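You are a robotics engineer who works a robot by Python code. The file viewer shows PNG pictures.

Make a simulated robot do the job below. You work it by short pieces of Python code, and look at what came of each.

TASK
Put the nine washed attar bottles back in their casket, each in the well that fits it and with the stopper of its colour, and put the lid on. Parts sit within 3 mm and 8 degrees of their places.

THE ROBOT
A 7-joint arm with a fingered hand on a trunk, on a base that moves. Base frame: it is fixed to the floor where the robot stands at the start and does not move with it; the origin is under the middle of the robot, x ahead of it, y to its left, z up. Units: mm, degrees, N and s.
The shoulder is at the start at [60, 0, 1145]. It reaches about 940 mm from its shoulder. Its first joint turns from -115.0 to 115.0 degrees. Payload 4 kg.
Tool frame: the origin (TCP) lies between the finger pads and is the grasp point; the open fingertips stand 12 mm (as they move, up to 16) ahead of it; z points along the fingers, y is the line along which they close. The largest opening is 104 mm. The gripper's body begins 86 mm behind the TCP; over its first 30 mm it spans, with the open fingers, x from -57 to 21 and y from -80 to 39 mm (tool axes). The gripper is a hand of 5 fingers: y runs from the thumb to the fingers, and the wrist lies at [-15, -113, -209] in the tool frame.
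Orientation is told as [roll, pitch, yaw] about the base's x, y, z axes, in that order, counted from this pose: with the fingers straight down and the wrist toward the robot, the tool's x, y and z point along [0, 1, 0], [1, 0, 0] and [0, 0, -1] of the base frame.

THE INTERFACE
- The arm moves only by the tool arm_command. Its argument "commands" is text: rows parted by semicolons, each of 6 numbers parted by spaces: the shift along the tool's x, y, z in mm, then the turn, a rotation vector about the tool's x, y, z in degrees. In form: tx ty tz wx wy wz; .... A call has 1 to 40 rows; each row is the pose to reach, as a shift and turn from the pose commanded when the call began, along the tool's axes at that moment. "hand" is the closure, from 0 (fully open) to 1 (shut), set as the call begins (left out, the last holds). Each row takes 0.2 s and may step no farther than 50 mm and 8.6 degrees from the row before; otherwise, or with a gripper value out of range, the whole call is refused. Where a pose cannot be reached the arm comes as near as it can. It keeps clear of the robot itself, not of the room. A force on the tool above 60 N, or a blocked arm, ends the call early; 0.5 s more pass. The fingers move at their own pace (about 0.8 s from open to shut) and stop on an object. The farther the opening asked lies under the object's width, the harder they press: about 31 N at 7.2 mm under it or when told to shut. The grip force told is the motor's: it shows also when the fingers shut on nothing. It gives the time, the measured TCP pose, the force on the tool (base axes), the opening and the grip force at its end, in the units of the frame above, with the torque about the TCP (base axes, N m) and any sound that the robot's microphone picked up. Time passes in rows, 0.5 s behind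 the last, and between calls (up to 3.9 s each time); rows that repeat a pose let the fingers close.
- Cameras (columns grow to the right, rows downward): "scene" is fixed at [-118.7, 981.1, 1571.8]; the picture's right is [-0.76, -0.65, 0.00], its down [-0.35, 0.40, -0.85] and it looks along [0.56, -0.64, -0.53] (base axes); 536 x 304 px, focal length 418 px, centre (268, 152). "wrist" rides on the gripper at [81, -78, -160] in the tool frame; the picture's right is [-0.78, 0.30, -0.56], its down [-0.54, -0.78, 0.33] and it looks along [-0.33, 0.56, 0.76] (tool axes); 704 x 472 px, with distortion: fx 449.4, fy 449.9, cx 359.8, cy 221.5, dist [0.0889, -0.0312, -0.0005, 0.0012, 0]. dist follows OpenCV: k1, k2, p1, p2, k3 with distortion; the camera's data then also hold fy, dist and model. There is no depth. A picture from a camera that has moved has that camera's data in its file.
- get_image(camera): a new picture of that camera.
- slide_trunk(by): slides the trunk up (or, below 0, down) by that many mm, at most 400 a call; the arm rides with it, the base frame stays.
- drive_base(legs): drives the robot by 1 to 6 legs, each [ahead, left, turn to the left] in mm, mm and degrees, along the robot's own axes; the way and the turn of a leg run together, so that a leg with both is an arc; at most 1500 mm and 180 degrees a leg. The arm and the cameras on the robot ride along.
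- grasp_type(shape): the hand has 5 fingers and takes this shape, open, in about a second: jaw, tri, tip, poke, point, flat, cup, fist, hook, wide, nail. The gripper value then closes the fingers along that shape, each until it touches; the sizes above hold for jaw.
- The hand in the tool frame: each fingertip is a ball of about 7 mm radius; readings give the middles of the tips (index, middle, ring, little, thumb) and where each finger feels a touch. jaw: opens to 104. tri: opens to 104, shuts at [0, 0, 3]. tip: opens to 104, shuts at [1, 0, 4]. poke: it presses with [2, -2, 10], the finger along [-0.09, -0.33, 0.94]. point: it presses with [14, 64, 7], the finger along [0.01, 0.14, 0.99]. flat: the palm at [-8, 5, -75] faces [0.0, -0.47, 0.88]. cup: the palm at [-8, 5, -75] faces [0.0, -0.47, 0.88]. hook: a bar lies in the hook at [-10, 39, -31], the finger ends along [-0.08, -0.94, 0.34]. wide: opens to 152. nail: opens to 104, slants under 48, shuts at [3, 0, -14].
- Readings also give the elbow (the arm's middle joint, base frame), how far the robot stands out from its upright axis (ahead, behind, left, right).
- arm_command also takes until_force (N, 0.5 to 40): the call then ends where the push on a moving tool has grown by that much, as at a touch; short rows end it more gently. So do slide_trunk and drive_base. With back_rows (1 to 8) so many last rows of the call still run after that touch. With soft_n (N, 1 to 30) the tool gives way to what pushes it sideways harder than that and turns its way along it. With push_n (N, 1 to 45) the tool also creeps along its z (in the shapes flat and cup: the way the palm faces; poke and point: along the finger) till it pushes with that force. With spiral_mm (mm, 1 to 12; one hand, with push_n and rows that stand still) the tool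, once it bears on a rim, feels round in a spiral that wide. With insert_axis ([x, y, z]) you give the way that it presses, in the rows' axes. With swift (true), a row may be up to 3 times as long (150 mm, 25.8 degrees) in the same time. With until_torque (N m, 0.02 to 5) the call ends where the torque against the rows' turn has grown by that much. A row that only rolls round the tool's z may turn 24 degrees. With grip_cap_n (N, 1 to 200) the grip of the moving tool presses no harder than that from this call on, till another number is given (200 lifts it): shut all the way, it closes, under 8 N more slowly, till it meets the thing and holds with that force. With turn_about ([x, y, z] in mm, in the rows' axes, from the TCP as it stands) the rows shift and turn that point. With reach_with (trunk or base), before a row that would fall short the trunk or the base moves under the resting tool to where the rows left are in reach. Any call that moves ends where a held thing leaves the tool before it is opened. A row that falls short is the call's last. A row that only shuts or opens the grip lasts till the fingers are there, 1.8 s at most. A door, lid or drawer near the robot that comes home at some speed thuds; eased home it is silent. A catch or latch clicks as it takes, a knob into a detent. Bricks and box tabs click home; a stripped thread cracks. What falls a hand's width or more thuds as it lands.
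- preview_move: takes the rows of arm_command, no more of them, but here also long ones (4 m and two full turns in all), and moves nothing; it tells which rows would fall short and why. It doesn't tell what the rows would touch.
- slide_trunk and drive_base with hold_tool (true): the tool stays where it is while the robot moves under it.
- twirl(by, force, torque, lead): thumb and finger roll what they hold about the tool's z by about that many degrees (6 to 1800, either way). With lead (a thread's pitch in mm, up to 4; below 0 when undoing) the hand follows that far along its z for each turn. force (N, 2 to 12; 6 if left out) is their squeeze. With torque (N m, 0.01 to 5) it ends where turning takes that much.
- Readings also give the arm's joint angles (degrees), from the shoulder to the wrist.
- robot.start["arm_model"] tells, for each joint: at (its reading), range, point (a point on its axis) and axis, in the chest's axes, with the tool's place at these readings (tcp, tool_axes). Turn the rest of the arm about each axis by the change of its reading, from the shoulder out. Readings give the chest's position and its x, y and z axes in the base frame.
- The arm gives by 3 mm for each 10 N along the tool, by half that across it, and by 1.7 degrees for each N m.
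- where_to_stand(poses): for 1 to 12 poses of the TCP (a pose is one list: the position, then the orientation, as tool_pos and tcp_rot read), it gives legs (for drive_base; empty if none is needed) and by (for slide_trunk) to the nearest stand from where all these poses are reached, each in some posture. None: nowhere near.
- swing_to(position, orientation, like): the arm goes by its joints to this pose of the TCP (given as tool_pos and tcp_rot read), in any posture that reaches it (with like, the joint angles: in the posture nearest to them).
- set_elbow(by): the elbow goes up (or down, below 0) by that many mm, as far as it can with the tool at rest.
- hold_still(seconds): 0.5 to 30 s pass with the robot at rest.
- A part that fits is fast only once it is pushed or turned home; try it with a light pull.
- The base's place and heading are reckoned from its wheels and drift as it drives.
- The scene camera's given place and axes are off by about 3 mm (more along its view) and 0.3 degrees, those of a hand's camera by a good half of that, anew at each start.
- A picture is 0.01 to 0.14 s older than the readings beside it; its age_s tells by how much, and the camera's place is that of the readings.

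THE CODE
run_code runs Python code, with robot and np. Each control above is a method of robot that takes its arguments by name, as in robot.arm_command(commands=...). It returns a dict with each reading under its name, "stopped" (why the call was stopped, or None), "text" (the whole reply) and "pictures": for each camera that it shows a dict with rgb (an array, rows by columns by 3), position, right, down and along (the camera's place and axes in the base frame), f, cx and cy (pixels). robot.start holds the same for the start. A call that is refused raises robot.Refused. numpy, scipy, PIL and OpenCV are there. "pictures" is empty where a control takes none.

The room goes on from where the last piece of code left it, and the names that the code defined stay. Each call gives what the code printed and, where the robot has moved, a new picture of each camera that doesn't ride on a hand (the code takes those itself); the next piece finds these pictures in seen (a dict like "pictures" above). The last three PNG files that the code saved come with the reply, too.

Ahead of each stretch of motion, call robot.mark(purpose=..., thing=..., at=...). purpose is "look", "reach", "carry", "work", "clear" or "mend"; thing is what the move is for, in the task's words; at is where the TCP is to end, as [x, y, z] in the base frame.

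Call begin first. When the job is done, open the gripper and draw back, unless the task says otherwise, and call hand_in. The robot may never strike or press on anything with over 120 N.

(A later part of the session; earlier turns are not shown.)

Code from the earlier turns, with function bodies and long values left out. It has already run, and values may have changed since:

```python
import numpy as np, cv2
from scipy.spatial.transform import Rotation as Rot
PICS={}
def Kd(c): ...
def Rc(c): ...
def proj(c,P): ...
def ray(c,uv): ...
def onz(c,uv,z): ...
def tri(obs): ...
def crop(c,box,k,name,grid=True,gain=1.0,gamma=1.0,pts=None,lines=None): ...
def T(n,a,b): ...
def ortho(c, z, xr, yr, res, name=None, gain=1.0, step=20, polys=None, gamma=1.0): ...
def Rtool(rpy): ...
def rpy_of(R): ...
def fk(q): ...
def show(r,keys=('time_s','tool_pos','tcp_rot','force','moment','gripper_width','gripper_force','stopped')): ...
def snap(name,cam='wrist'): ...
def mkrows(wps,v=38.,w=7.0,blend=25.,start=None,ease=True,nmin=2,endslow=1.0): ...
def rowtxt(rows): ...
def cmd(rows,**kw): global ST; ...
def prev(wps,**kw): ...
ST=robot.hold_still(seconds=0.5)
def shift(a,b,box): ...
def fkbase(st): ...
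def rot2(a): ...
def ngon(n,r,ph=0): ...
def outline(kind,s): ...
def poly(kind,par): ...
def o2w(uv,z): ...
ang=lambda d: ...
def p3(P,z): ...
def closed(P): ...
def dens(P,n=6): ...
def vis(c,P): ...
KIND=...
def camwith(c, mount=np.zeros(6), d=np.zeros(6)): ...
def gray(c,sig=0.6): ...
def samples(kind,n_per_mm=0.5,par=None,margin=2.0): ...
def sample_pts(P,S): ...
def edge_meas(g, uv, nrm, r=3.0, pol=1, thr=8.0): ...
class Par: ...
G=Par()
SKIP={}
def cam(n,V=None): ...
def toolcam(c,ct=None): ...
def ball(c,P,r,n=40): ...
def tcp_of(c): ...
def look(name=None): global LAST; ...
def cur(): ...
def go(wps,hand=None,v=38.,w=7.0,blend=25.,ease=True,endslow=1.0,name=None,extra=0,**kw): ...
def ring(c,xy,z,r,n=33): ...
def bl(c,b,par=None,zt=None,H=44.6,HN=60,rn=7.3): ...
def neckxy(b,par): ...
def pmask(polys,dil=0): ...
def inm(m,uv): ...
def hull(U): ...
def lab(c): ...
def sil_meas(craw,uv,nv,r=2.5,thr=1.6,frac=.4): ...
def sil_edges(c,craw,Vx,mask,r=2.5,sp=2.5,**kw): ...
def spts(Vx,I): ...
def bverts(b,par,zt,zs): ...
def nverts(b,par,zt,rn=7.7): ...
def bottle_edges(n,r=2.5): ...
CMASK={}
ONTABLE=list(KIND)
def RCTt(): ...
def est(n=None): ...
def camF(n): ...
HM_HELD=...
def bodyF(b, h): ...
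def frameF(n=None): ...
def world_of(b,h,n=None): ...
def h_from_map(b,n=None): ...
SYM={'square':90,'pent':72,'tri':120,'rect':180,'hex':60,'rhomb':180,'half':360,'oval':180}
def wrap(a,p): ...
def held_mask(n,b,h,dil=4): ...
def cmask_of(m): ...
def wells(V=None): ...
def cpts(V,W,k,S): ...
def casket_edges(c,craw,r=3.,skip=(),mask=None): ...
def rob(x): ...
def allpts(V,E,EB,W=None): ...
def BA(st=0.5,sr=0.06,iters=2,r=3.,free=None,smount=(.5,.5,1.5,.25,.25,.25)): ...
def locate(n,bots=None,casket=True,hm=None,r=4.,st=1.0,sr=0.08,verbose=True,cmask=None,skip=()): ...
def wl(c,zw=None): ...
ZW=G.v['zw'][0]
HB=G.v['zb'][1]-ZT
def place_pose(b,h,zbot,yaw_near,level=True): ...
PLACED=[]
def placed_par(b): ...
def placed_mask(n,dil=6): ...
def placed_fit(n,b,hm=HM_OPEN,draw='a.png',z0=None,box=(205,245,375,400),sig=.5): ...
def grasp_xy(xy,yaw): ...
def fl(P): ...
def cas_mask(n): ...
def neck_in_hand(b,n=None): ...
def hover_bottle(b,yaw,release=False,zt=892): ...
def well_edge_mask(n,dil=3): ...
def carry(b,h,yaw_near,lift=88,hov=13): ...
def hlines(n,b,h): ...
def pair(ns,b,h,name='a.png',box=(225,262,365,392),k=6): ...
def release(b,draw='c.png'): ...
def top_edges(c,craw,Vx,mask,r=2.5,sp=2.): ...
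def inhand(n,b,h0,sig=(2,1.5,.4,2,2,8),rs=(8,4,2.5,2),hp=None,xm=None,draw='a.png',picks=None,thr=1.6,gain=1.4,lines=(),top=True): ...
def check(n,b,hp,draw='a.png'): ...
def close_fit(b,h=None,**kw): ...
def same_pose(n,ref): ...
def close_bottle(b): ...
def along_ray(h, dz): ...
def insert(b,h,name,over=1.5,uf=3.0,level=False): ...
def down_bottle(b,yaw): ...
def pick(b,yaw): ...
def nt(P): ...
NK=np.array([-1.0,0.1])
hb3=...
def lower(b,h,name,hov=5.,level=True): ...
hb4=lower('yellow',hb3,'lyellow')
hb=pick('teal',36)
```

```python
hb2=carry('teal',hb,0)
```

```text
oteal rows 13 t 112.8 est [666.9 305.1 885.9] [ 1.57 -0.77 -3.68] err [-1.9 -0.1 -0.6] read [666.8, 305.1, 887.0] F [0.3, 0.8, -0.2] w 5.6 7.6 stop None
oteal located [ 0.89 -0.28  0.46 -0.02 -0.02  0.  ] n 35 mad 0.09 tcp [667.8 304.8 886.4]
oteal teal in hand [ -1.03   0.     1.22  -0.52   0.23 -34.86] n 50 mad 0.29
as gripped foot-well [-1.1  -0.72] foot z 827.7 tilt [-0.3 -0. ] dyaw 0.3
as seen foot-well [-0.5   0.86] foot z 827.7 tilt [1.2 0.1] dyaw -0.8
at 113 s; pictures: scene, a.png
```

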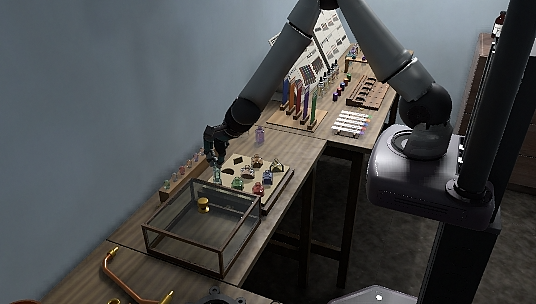

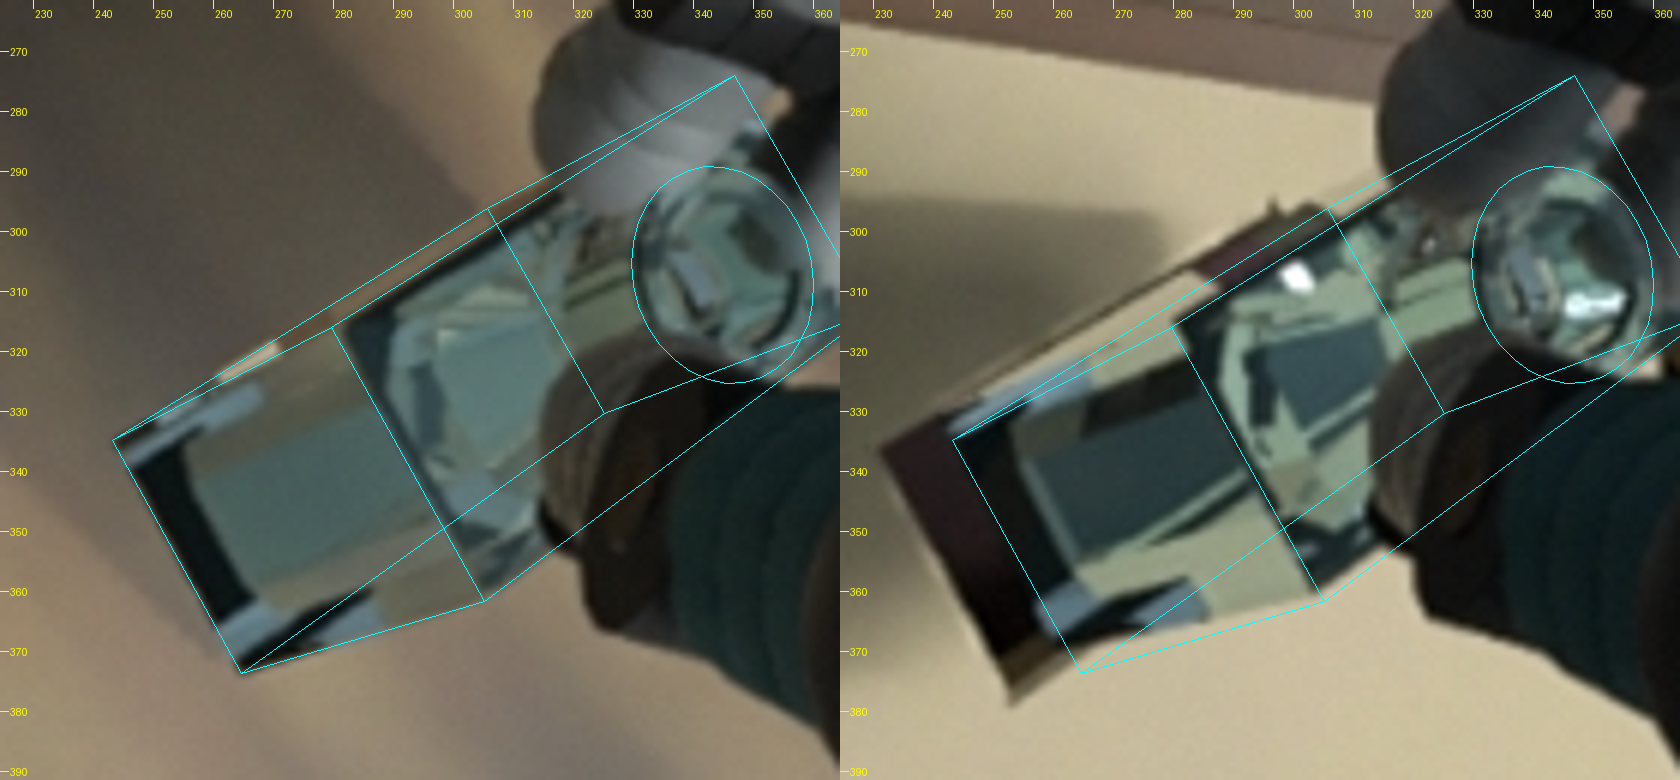

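```python
hp=hb2.copy(); hp[2]=hb[2]-.3
hb3=inhand('oteal','teal',hp,hp=hp,rs=(2,1.5),sig=(1,1,.2,2,2,3),draw='b.png',xm=well_edge_mask('oteal',2),picks=[(278.3,314.5),(303,360),(261,370.3)],lines=[proj(cam('oteal'),p3(closed(poly('rect',wells()['rect'])),ZW))])
bot,N,Rb=world_of('teal',hb3); print(bot-[*wells()['rect'][:2],ZW+1],Rot.from_matrix(Rb).as_euler('xyz',degrees=True))
E=casket_edges(cam('oteal'),PICS['oteal'],r=2,skip=SKIP['oteal'],mask=CMASK['oteal'])
crop(PICS['oteal'],(0,0,500,472),3,'a.png',lines=wl(cam('oteal')),pts=np.concatenate([a[2] for a in E]),gain=1.2)
```

```text
oteal teal in hand [ -0.98  -0.13   0.96  -0.26   0.08 -34.82] n 56 mad 0.36
[-0.27738829  0.98703755 12.64963648] [  1.47794092   0.15447547 -38.48449169]
at 113 s; pictures: b.png, a.png
```

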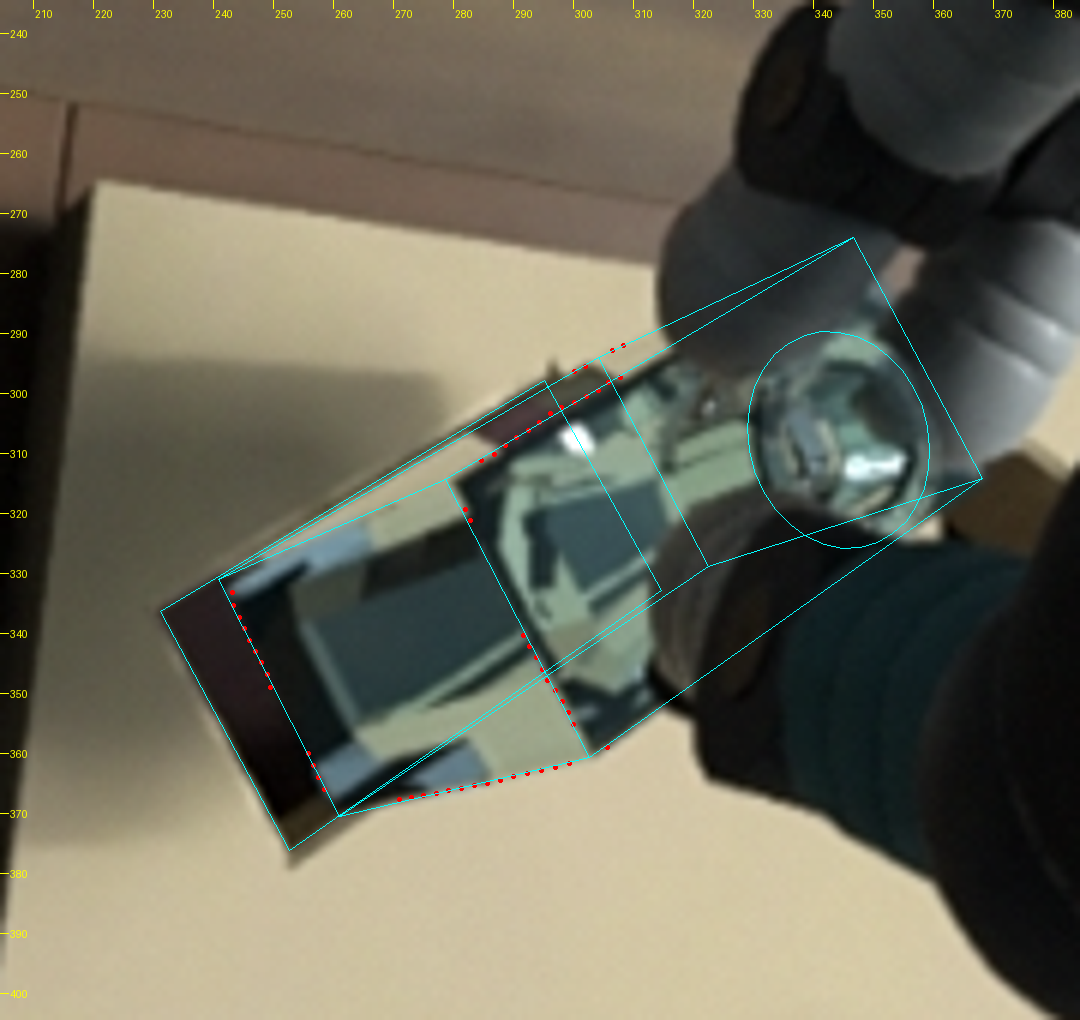

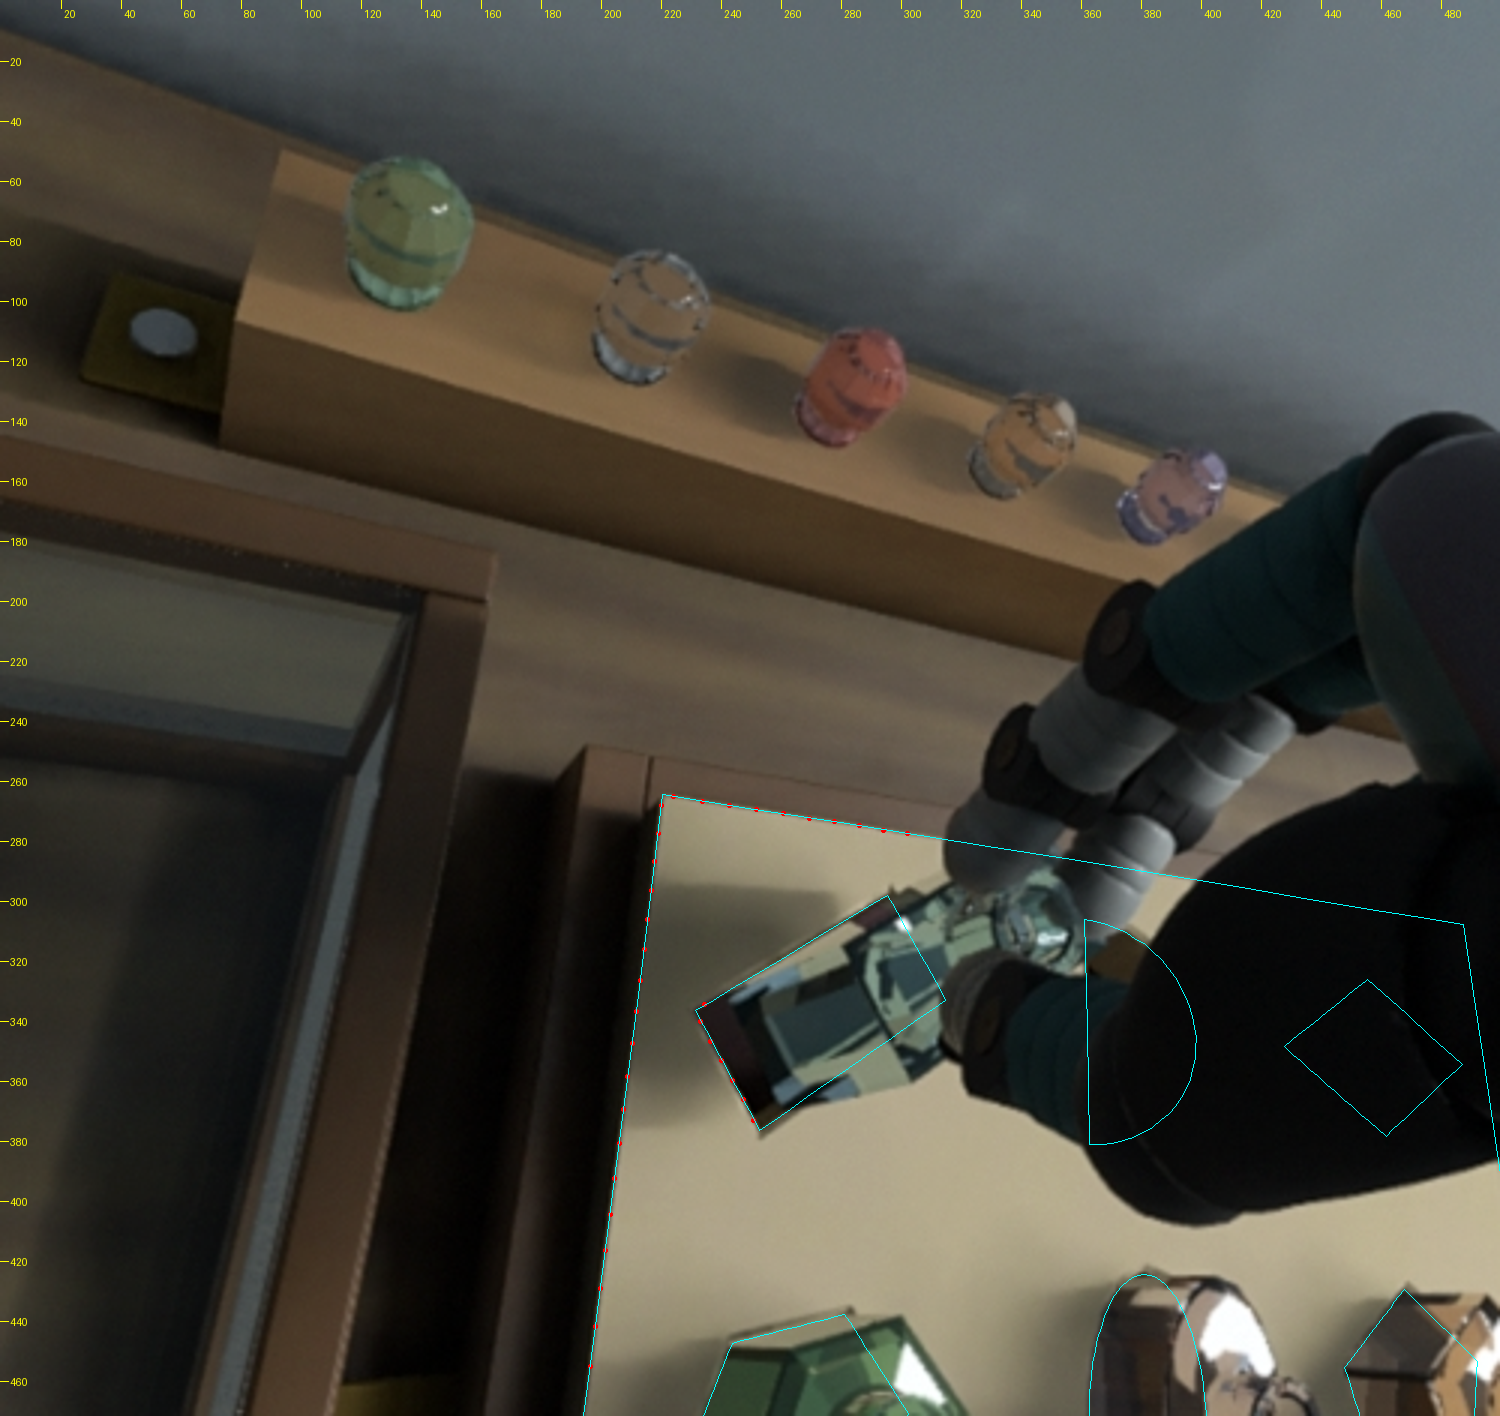

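```python
r_=insert('teal',hb3,'iteal',level=True,uf=3.5)
```

```text
before: foot-well [-0.28  0.99] z 827.4
iteal located [ 0.44 -0.97  0.36 -0.   -0.03  0.  ] n 27 mad 0.06 tcp [670.  305.2 873.3]
t 115.0 stop stopped in row 8: the force on the tool changed by as much as was asked; the commanded pose now lies on the row's line, as far along as the tool got F [-0.9, -0.3, 0.1] M [0.02, 0.02, -0.02] w 5.7 8.1 foot (if not slipped) [1.4  0.35] above floor 22.0 None
at 115 s; pictures: scene, a.png
```

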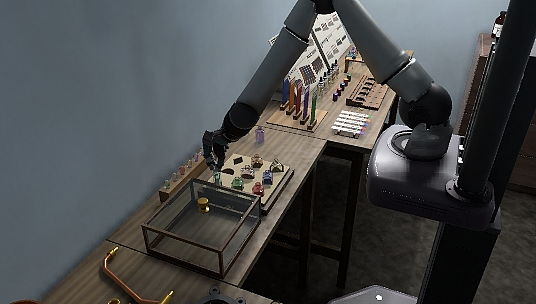

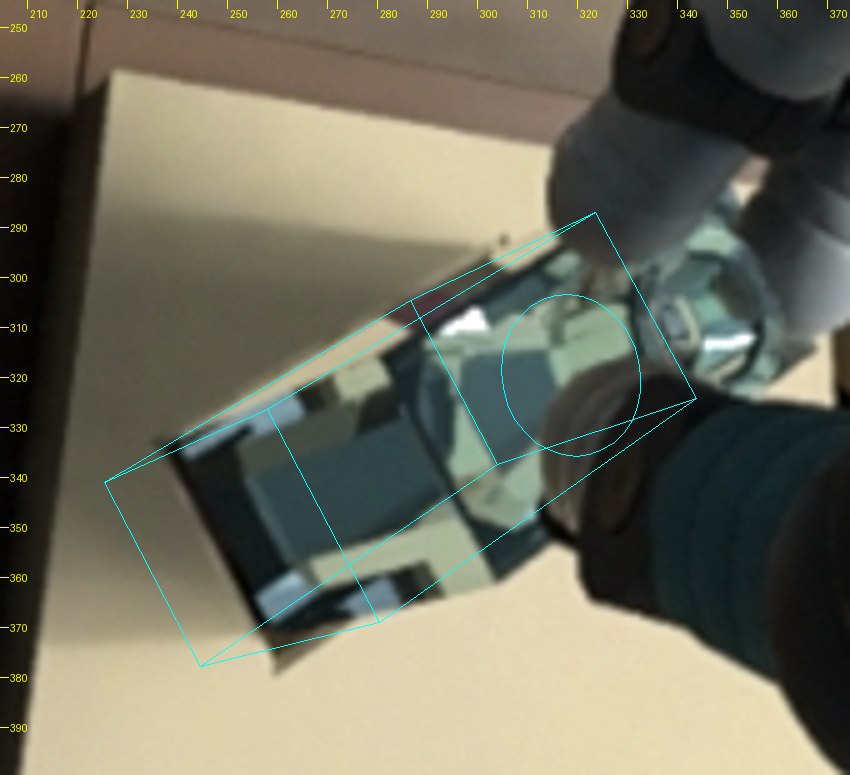

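```python
r_=insert('teal',hb3,'iteal2',level=True,uf=4)
```

```text
before: foot-well [1.4  0.35] z 814.2
iteal2 located [-0.26 -0.49 -0.02  0.01 -0.    0.01] n 23 mad 0.11 tcp [669.  305.9 852.8]
t 117.8 stop stopped in row 10: the force on the tool changed by as much as was asked; the commanded pose now lies on the row's line, as far along as the tool got F [0.5, 0.5, 0.4] M [0.02, 0.0, -0.02] w 7.2 7.4 foot (if not slipped) [-0.14  0.53] above floor 1.5 None
at 118 s; pictures: scene, a.png
```

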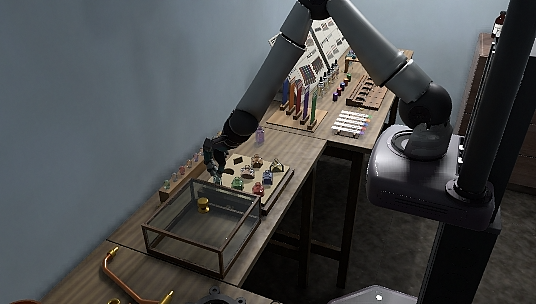

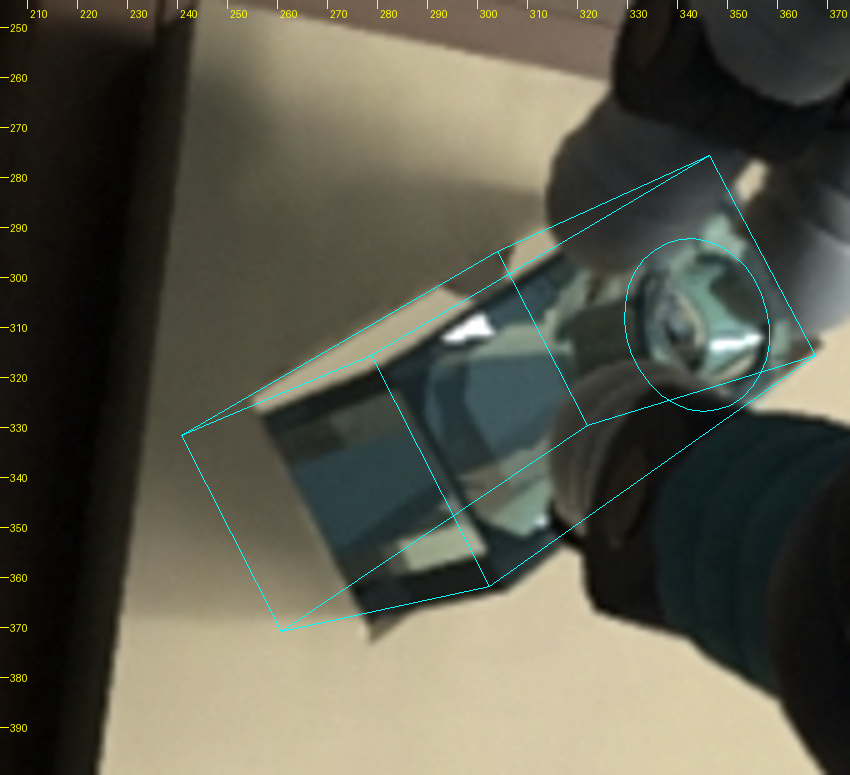

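```python
release('teal')
hb=pick('purple',21)
```

```text
rteal located [ 0.91 -0.44  0.44 -0.02 -0.02 -0.01] n 25 mad 0.09 tcp [668.5 304.8 852.4]
rteal teal in well: dx,dy,dyaw,foot z [-8.0000e-02 -5.0000e-02  1.4400e+00  7.9309e+02] 39
hpurple rows 13 t 123.3 est [773.3  -6.5 862.8] [ 0.28  0.33 20.6 ] err [-1.3 -0.  -0.3] read [775.1, -6.5, 861.7] F [-0.8, 0.0, -0.1] w 37.3 0.0 stop None
hpurple located [-0.09 -0.48 -0.07  0.   -0.    0.02] n 106 mad 0.32 tcp [773.3  -7.  862.7]
neck in hand [  0.59   0.03 -19.95]
gpurple rows 4 t 124.7 est [775.6  -6.4 840.6] [ 0.03 -0.24 21.11] err [ 1.   0.  -1.1] read [775.5, -6.5, 841.0] F [-0.5, 0.6, -0.3] w 37.3 0.0 stop None
gpurple located [ 0.06 -0.29  0.41  0.02 -0.01  0.01] n 113 mad 0.28 tcp [775.7  -6.8 841. ]
neck in hand [-1.85  0.78  1.75]
not closed
at 125 s; pictures: scene, c.png, a.png
```

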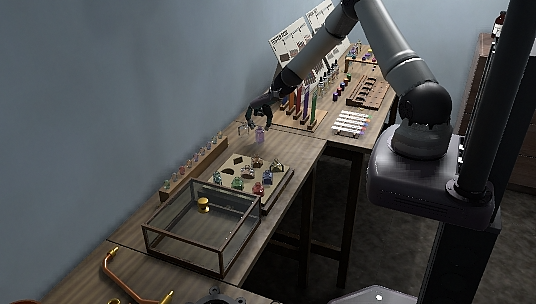

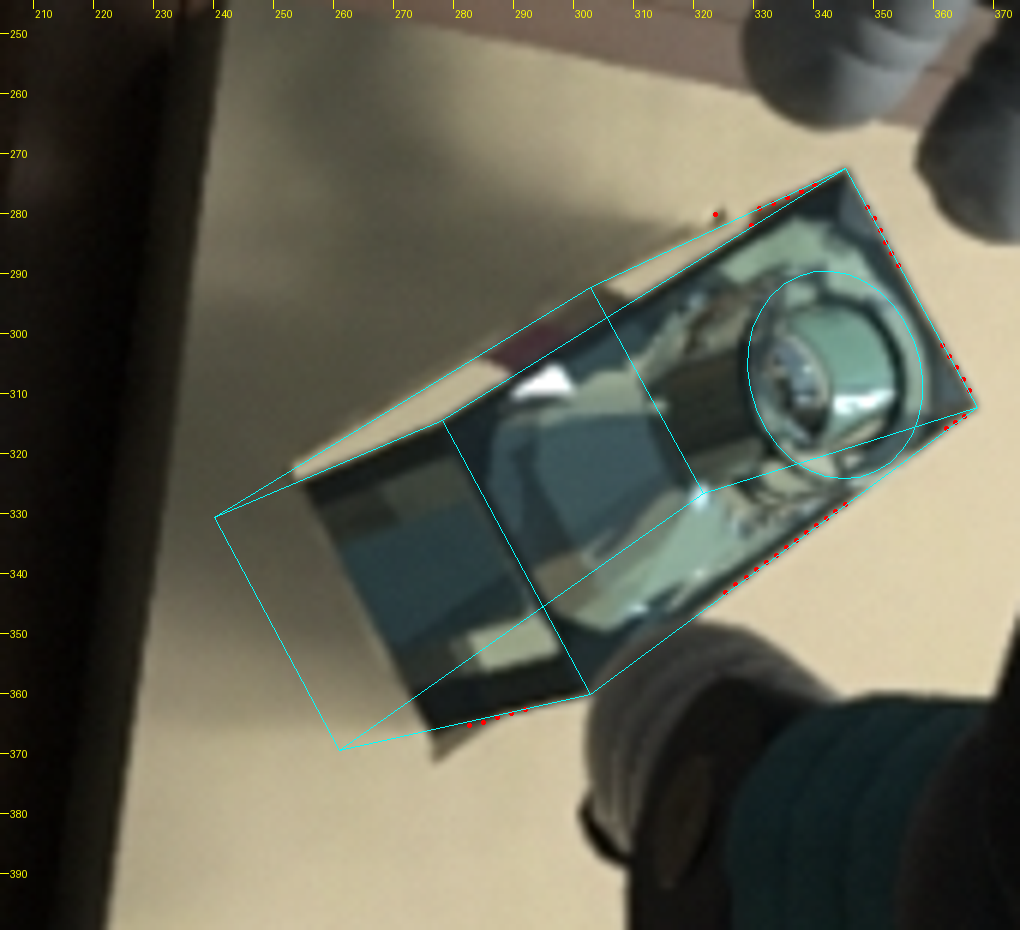

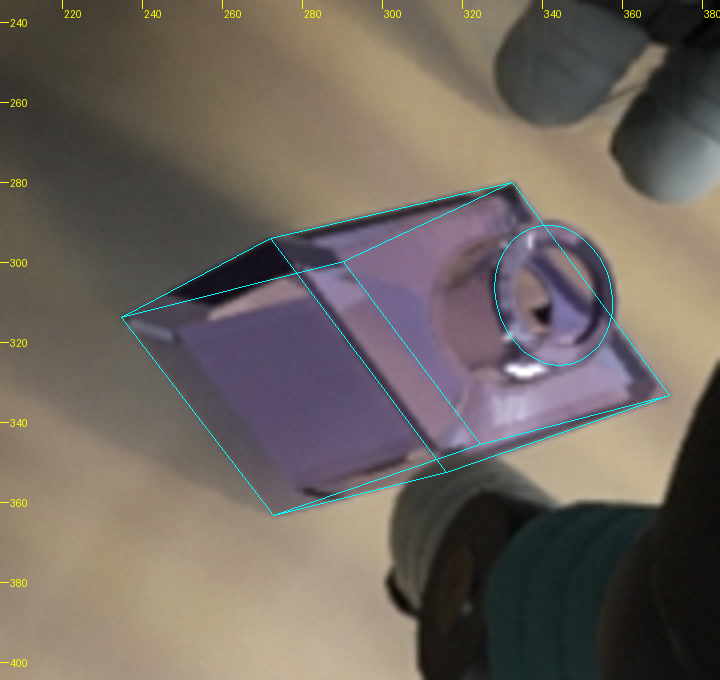

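```python
def close_adjust(b,h,zt=.9):
    d=h[:2]-NK
    cmd(np.array([[d[1]*.8,d[0]*.8,-(h[2]-zt),0,0,0]]*6),hand=1.0,grip_cap_n=7.5); n=look('c'+b); G.v.pop('d'+n,None)
    # place of this picture from the table's and neighbours' edges; failing that from the reading
    o=[x for x in ONTABLE if x!=b]
    locate(n,o,cmask=cas_mask(n),skip=[KIND[x] for x in PLACED],hm=HM_HELD)
    print('w',ST['gripper_width'],ST['gripper_force'],ST.get('touch'))
    return close_fit(b)
hb=close_adjust('purple',neck_in_hand('purple'))
```

```text
cpurple located [-0.36 -0.68 -0.01  0.02 -0.01  0.01] n 22 mad 0.49 tcp [774.4  -6.3 843. ]
w 9.9 7.9 [[6.3, 4.9, 4.7], [-5.5, 6.9, 4.6], None, None, [-0.8, -7.0, 2.1]]
cpurple purple in hand [ -0.87  -0.81  -0.16  -0.36   0.49 -78.75] n 93 mad 0.14
at 126 s; pictures: scene, b.png
```

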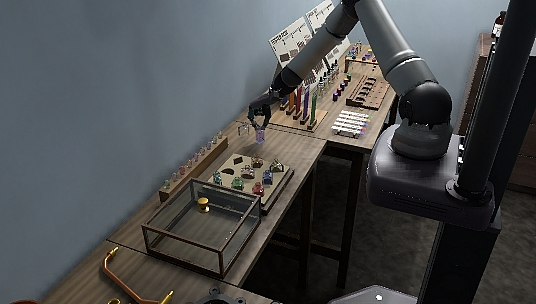

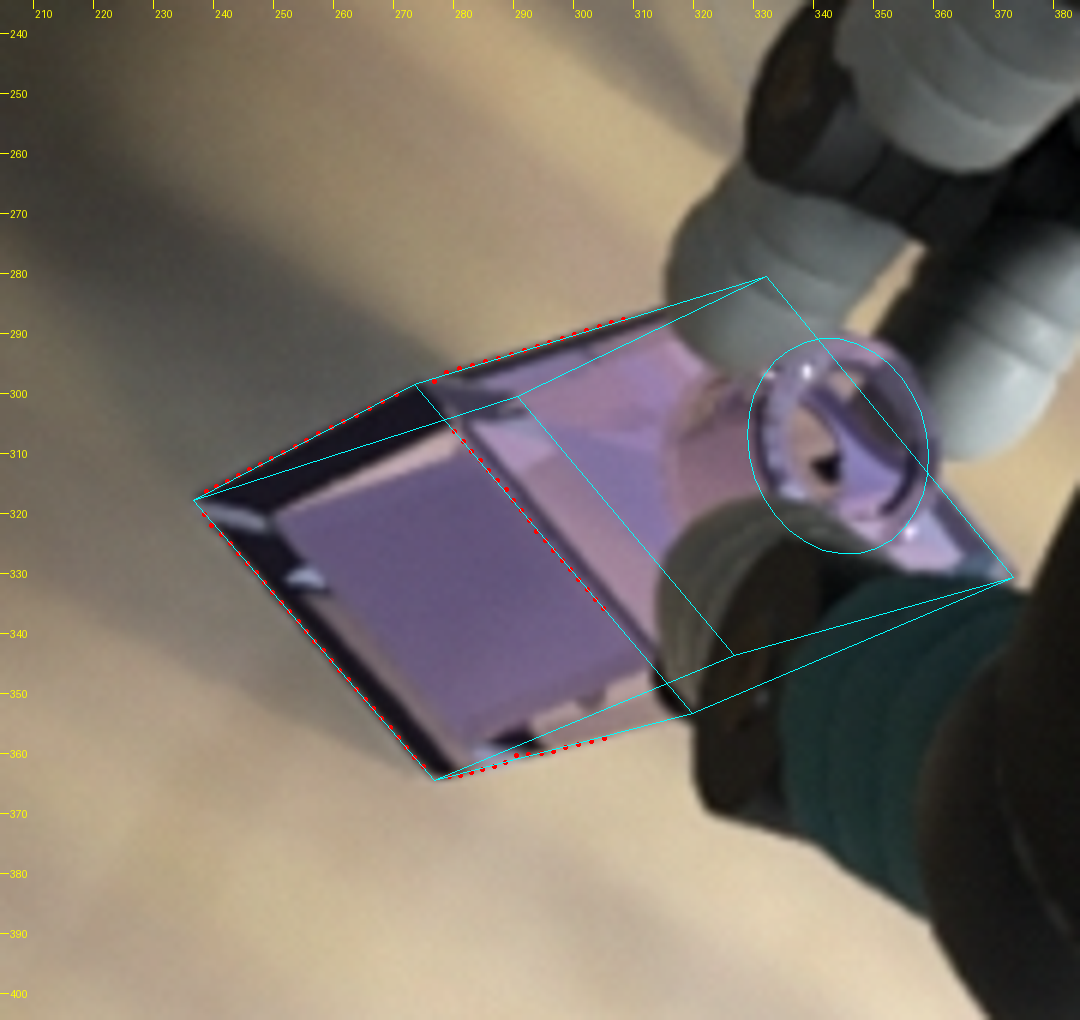

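```python
hp=along_ray(hb,.85)
hb=inhand('cpurple','purple',hp,hp=hp,sig=(2,1.5,.15,2,2,8),rs=(2.5,2),draw=None)
hb2=carry('purple',hb,8)
```

```text
cpurple purple in hand [ -1.19  -0.56   0.69  -0.3    0.37 -78.59] n 93 mad 0.1
opurple rows 12 t 130.0 est [710.1 176.3 885.4] [-0.06 -0.09  5.99] err [ 0.1  0.2 -1.6] read [710.4, 175.6, 885.0] F [-0.5, -1.3, -1.2] w 7.1 5.6 stop None
opurple located [-0.04 -0.27  0.02  0.01 -0.01 -0.01] n 66 mad 0.16 tcp [710.  176.  885.4]
opurple purple in hand [ -1.96  -0.5    0.61  -0.63   0.28 -75.68] n 56 mad 0.17
as gripped foot-well [ 0.17 -0.14] foot z 826.1 tilt [-0.3 -0.3] dyaw 0.1
as seen foot-well [-0.47 -0.5 ] foot z 826.0 tilt [-0.4 -0.6] dyaw 3.0
at 130 s; pictures: scene, a.png
```

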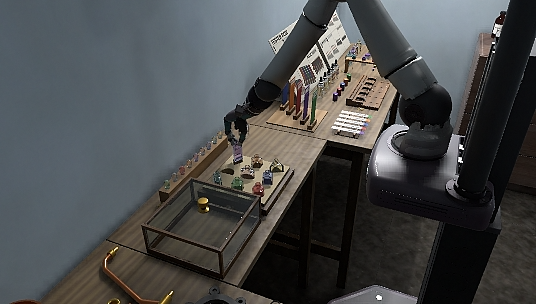

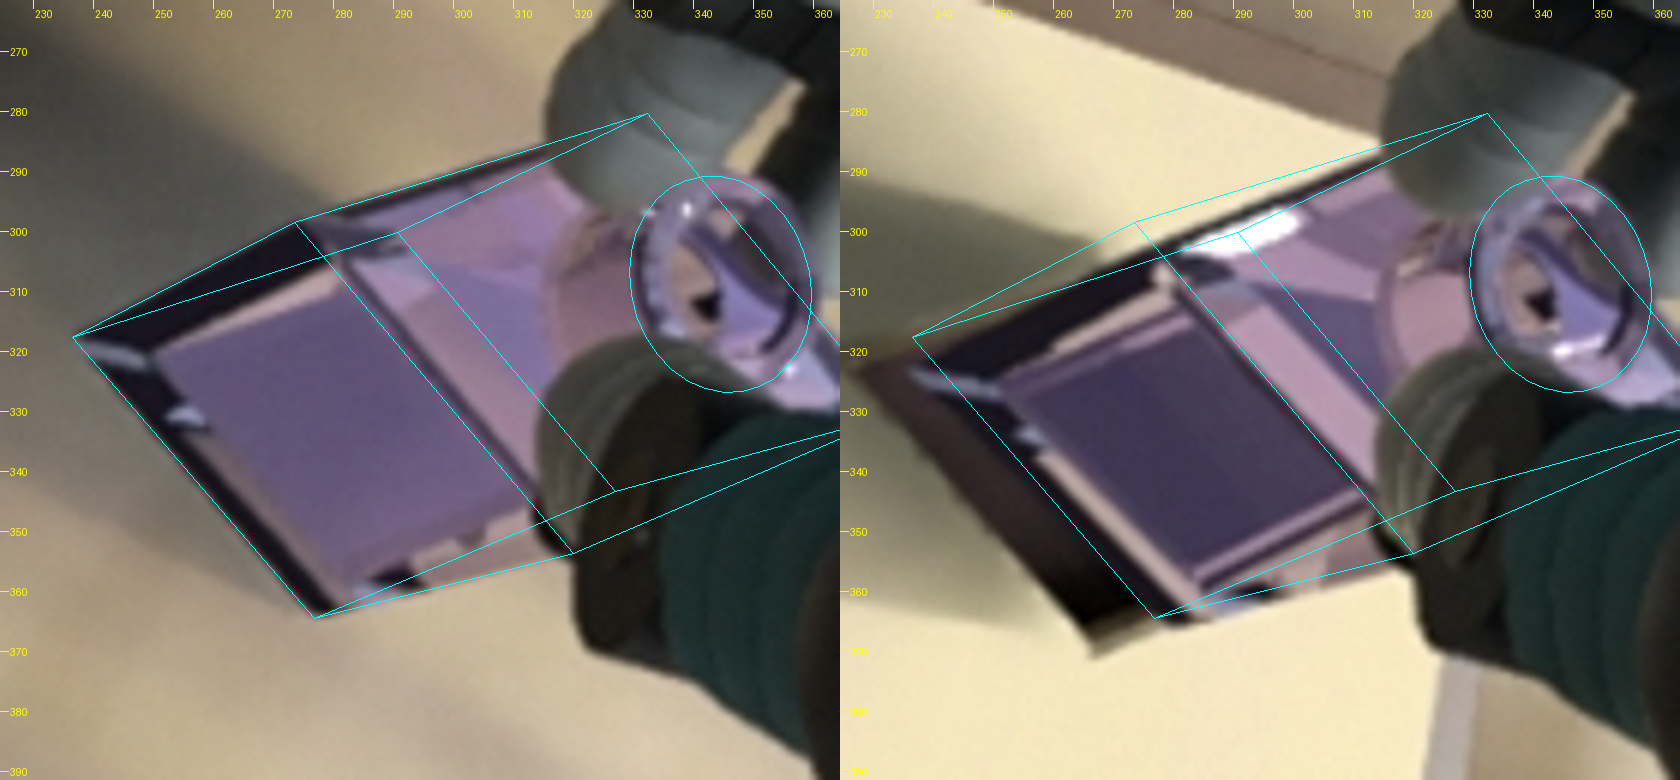

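```python
hp=hb2.copy()
hb3=inhand('opurple','purple',hp,hp=hp,rs=(2,1.5),sig=(1,1,.2,2,2,3),draw='b.png',xm=well_edge_mask('opurple',2),lines=[proj(cam('opurple'),p3(closed(poly('rhomb',wells()['rhomb'])),ZW))])
bot,N,Rb=world_of('purple',hb3); print(bot-[*wells()['rhomb'][:2],ZW+1],Rot.from_matrix(Rb).as_euler('xyz',degrees=True))
```

```text
opurple purple in hand [ -1.91  -0.45   0.61  -0.75   0.24 -75.08] n 58 mad 0.15
[-0.3669535  -0.56324548 11.30339005] [ -0.35945424  -0.74612492 -69.10114624]
at 130 s; pictures: b.png
```

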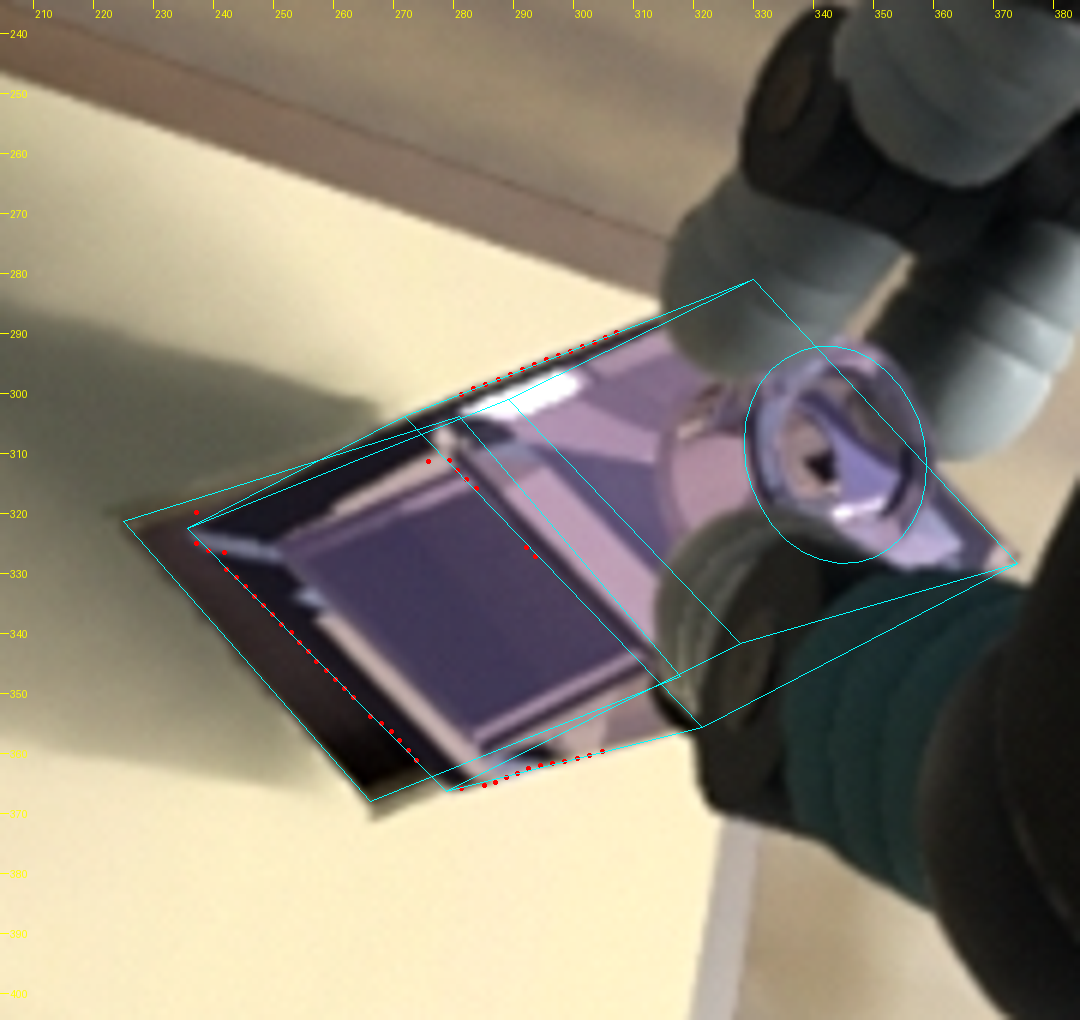

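```python
hb4=lower('purple',hb3,'lpurple',hov=4.5,level=False)
if np.abs(hb4-hb3).max()<1.0:
    r_=insert('purple',(hb3+hb4)/2,'ipurple',uf=3.5)
```

```text
lpurple rows 4 t 131.3 est [709.6 177.  878.2] [0.03 0.2  2.3 ] err [-0.9  0.6 -0.4] read [710.3, 175.6, 879.0] F [0.0, -0.1, 0.2] w 8.2 5.2 stop None
lpurple located [ 0.25 -0.22  0.14 -0.01 -0.01  0.01] n 35 mad 0.09 tcp [709.9 176.8 878.4]
lpurple purple in hand [-1.49e+00 -1.50e-01  6.30e-01 -4.90e-01  1.00e-02 -7.58e+01] n 23 mad 0.3
as before foot-well [-0.82  0.42] foot z 819.0 tilt [-0.6 -0.6] dyaw -0.1
as seen foot-well [-0.18  1.03] foot z 819.0 tilt [-0.3 -0.4] dyaw -0.8
before: foot-well [-0.5   0.72] z 819.0
ipurple located [ 0.26 -0.31  0.19 -0.01 -0.01  0.01] n 46 mad 0.13 tcp [710.9 175.6 851.5]
t 134.7 stop stopped in row 12: the force on the tool changed by as much as was asked; the commanded pose now lies on the row's line, as far along as the tool got F [-0.6, 0.1, 1.1] M [0.0, 0.02, -0.01] w 8.4 8.2 foot (if not slipped) [ 0.87 -0.32] above floor -0.1 None
at 135 s; pictures: scene, a.png
```

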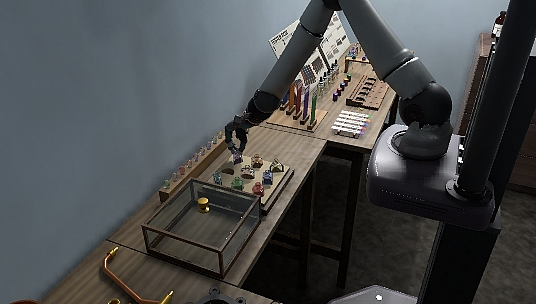

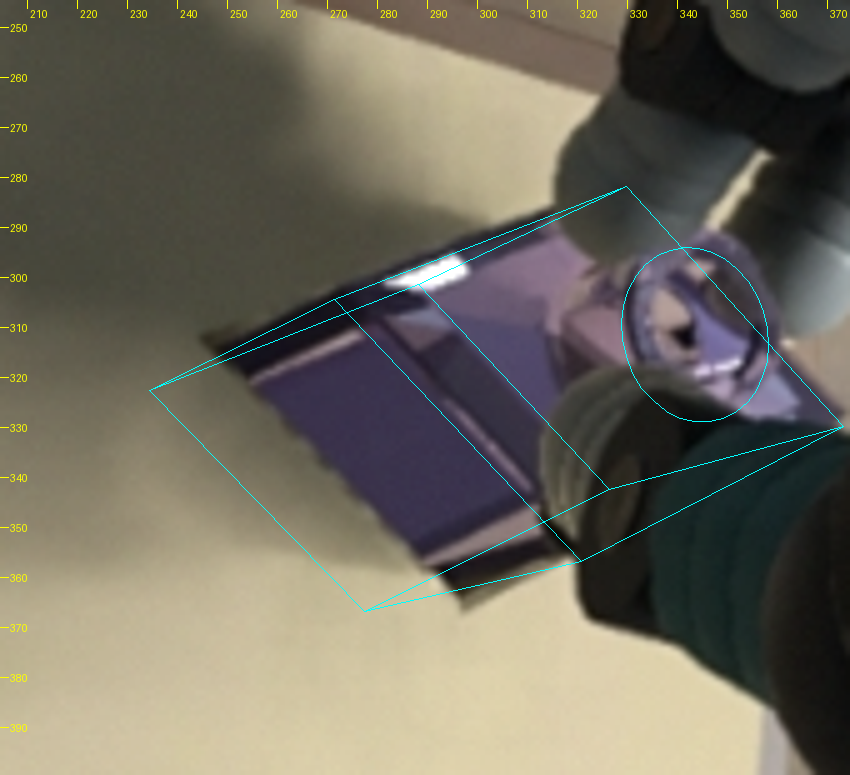

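```python
xy=grasp_xy(neckxy('clear',G.v['Bclear']),-45); P,R=est()
Wh=wells()['half']; nk=Wh[:2]+rot2(Wh[2])@[12,0]
prev([([P[0],P[1],884],R),([*xy,892],-45),([*xy,842],-45),([*xy,930],-45),([*nk,930],70),([*nk,852],70)],v=60,w=12,ease=False)
```

```text
every row is in reach
fingertips at the last pose, as now bent (base frame): [[682.0, 251.0, 849.0], [699.0, 248.0, 849.0], [710.0, 227.0, 918.0], [721.0, 222.0, 923.0], [683.0, 228.0, 850.0]]
at 135 s; pictures: scene
```

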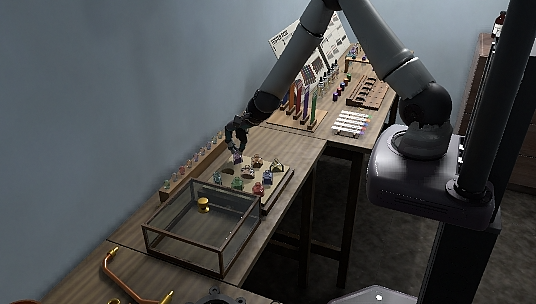

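```python
release('purple')
hover_bottle('clear',-45)
print(ST['joint angles'])
crop(PICS['hclear'],(205,235,385,405),6,'a.png',gain=1.4,lines=bl(cam('hclear'),'clear',H=HB))
crop(PICS['hclear'],(0,0,704,472),2,'b.png',gain=1.2)
```

```text
rpurple located [ 0.52 -1.33 -0.14  0.01 -0.03 -0.01] n 52 mad 0.23 tcp [710.9 175.1 851.8]
rpurple purple in well: dx,dy,dyaw,foot z [ 2.4000e-01  2.9000e-01 -6.0000e-02  7.9248e+02] 67
hclear rows 11 t 139.5 est [840.1   9.4 862.4] [ -0.13  -0.   -44.95] err [ 1.2  2.6 -0.7] read [838.4, 9.2, 861.7] F [-0.2, -0.1, 0.4] w 35.4 0.0 stop None
hclear located [-1.36 -1.13  1.17  0.03 -0.05  0.02] n 53 mad 0.33 tcp [838.5   8.2 863.6]
neck in hand [  0.2   -0.57 -20.87]
[20.3, 62.2, 3.5, 69.8, -58.2, 32.9, 89.6]
at 140 s; pictures: scene, c.png, a.png, b.png
```

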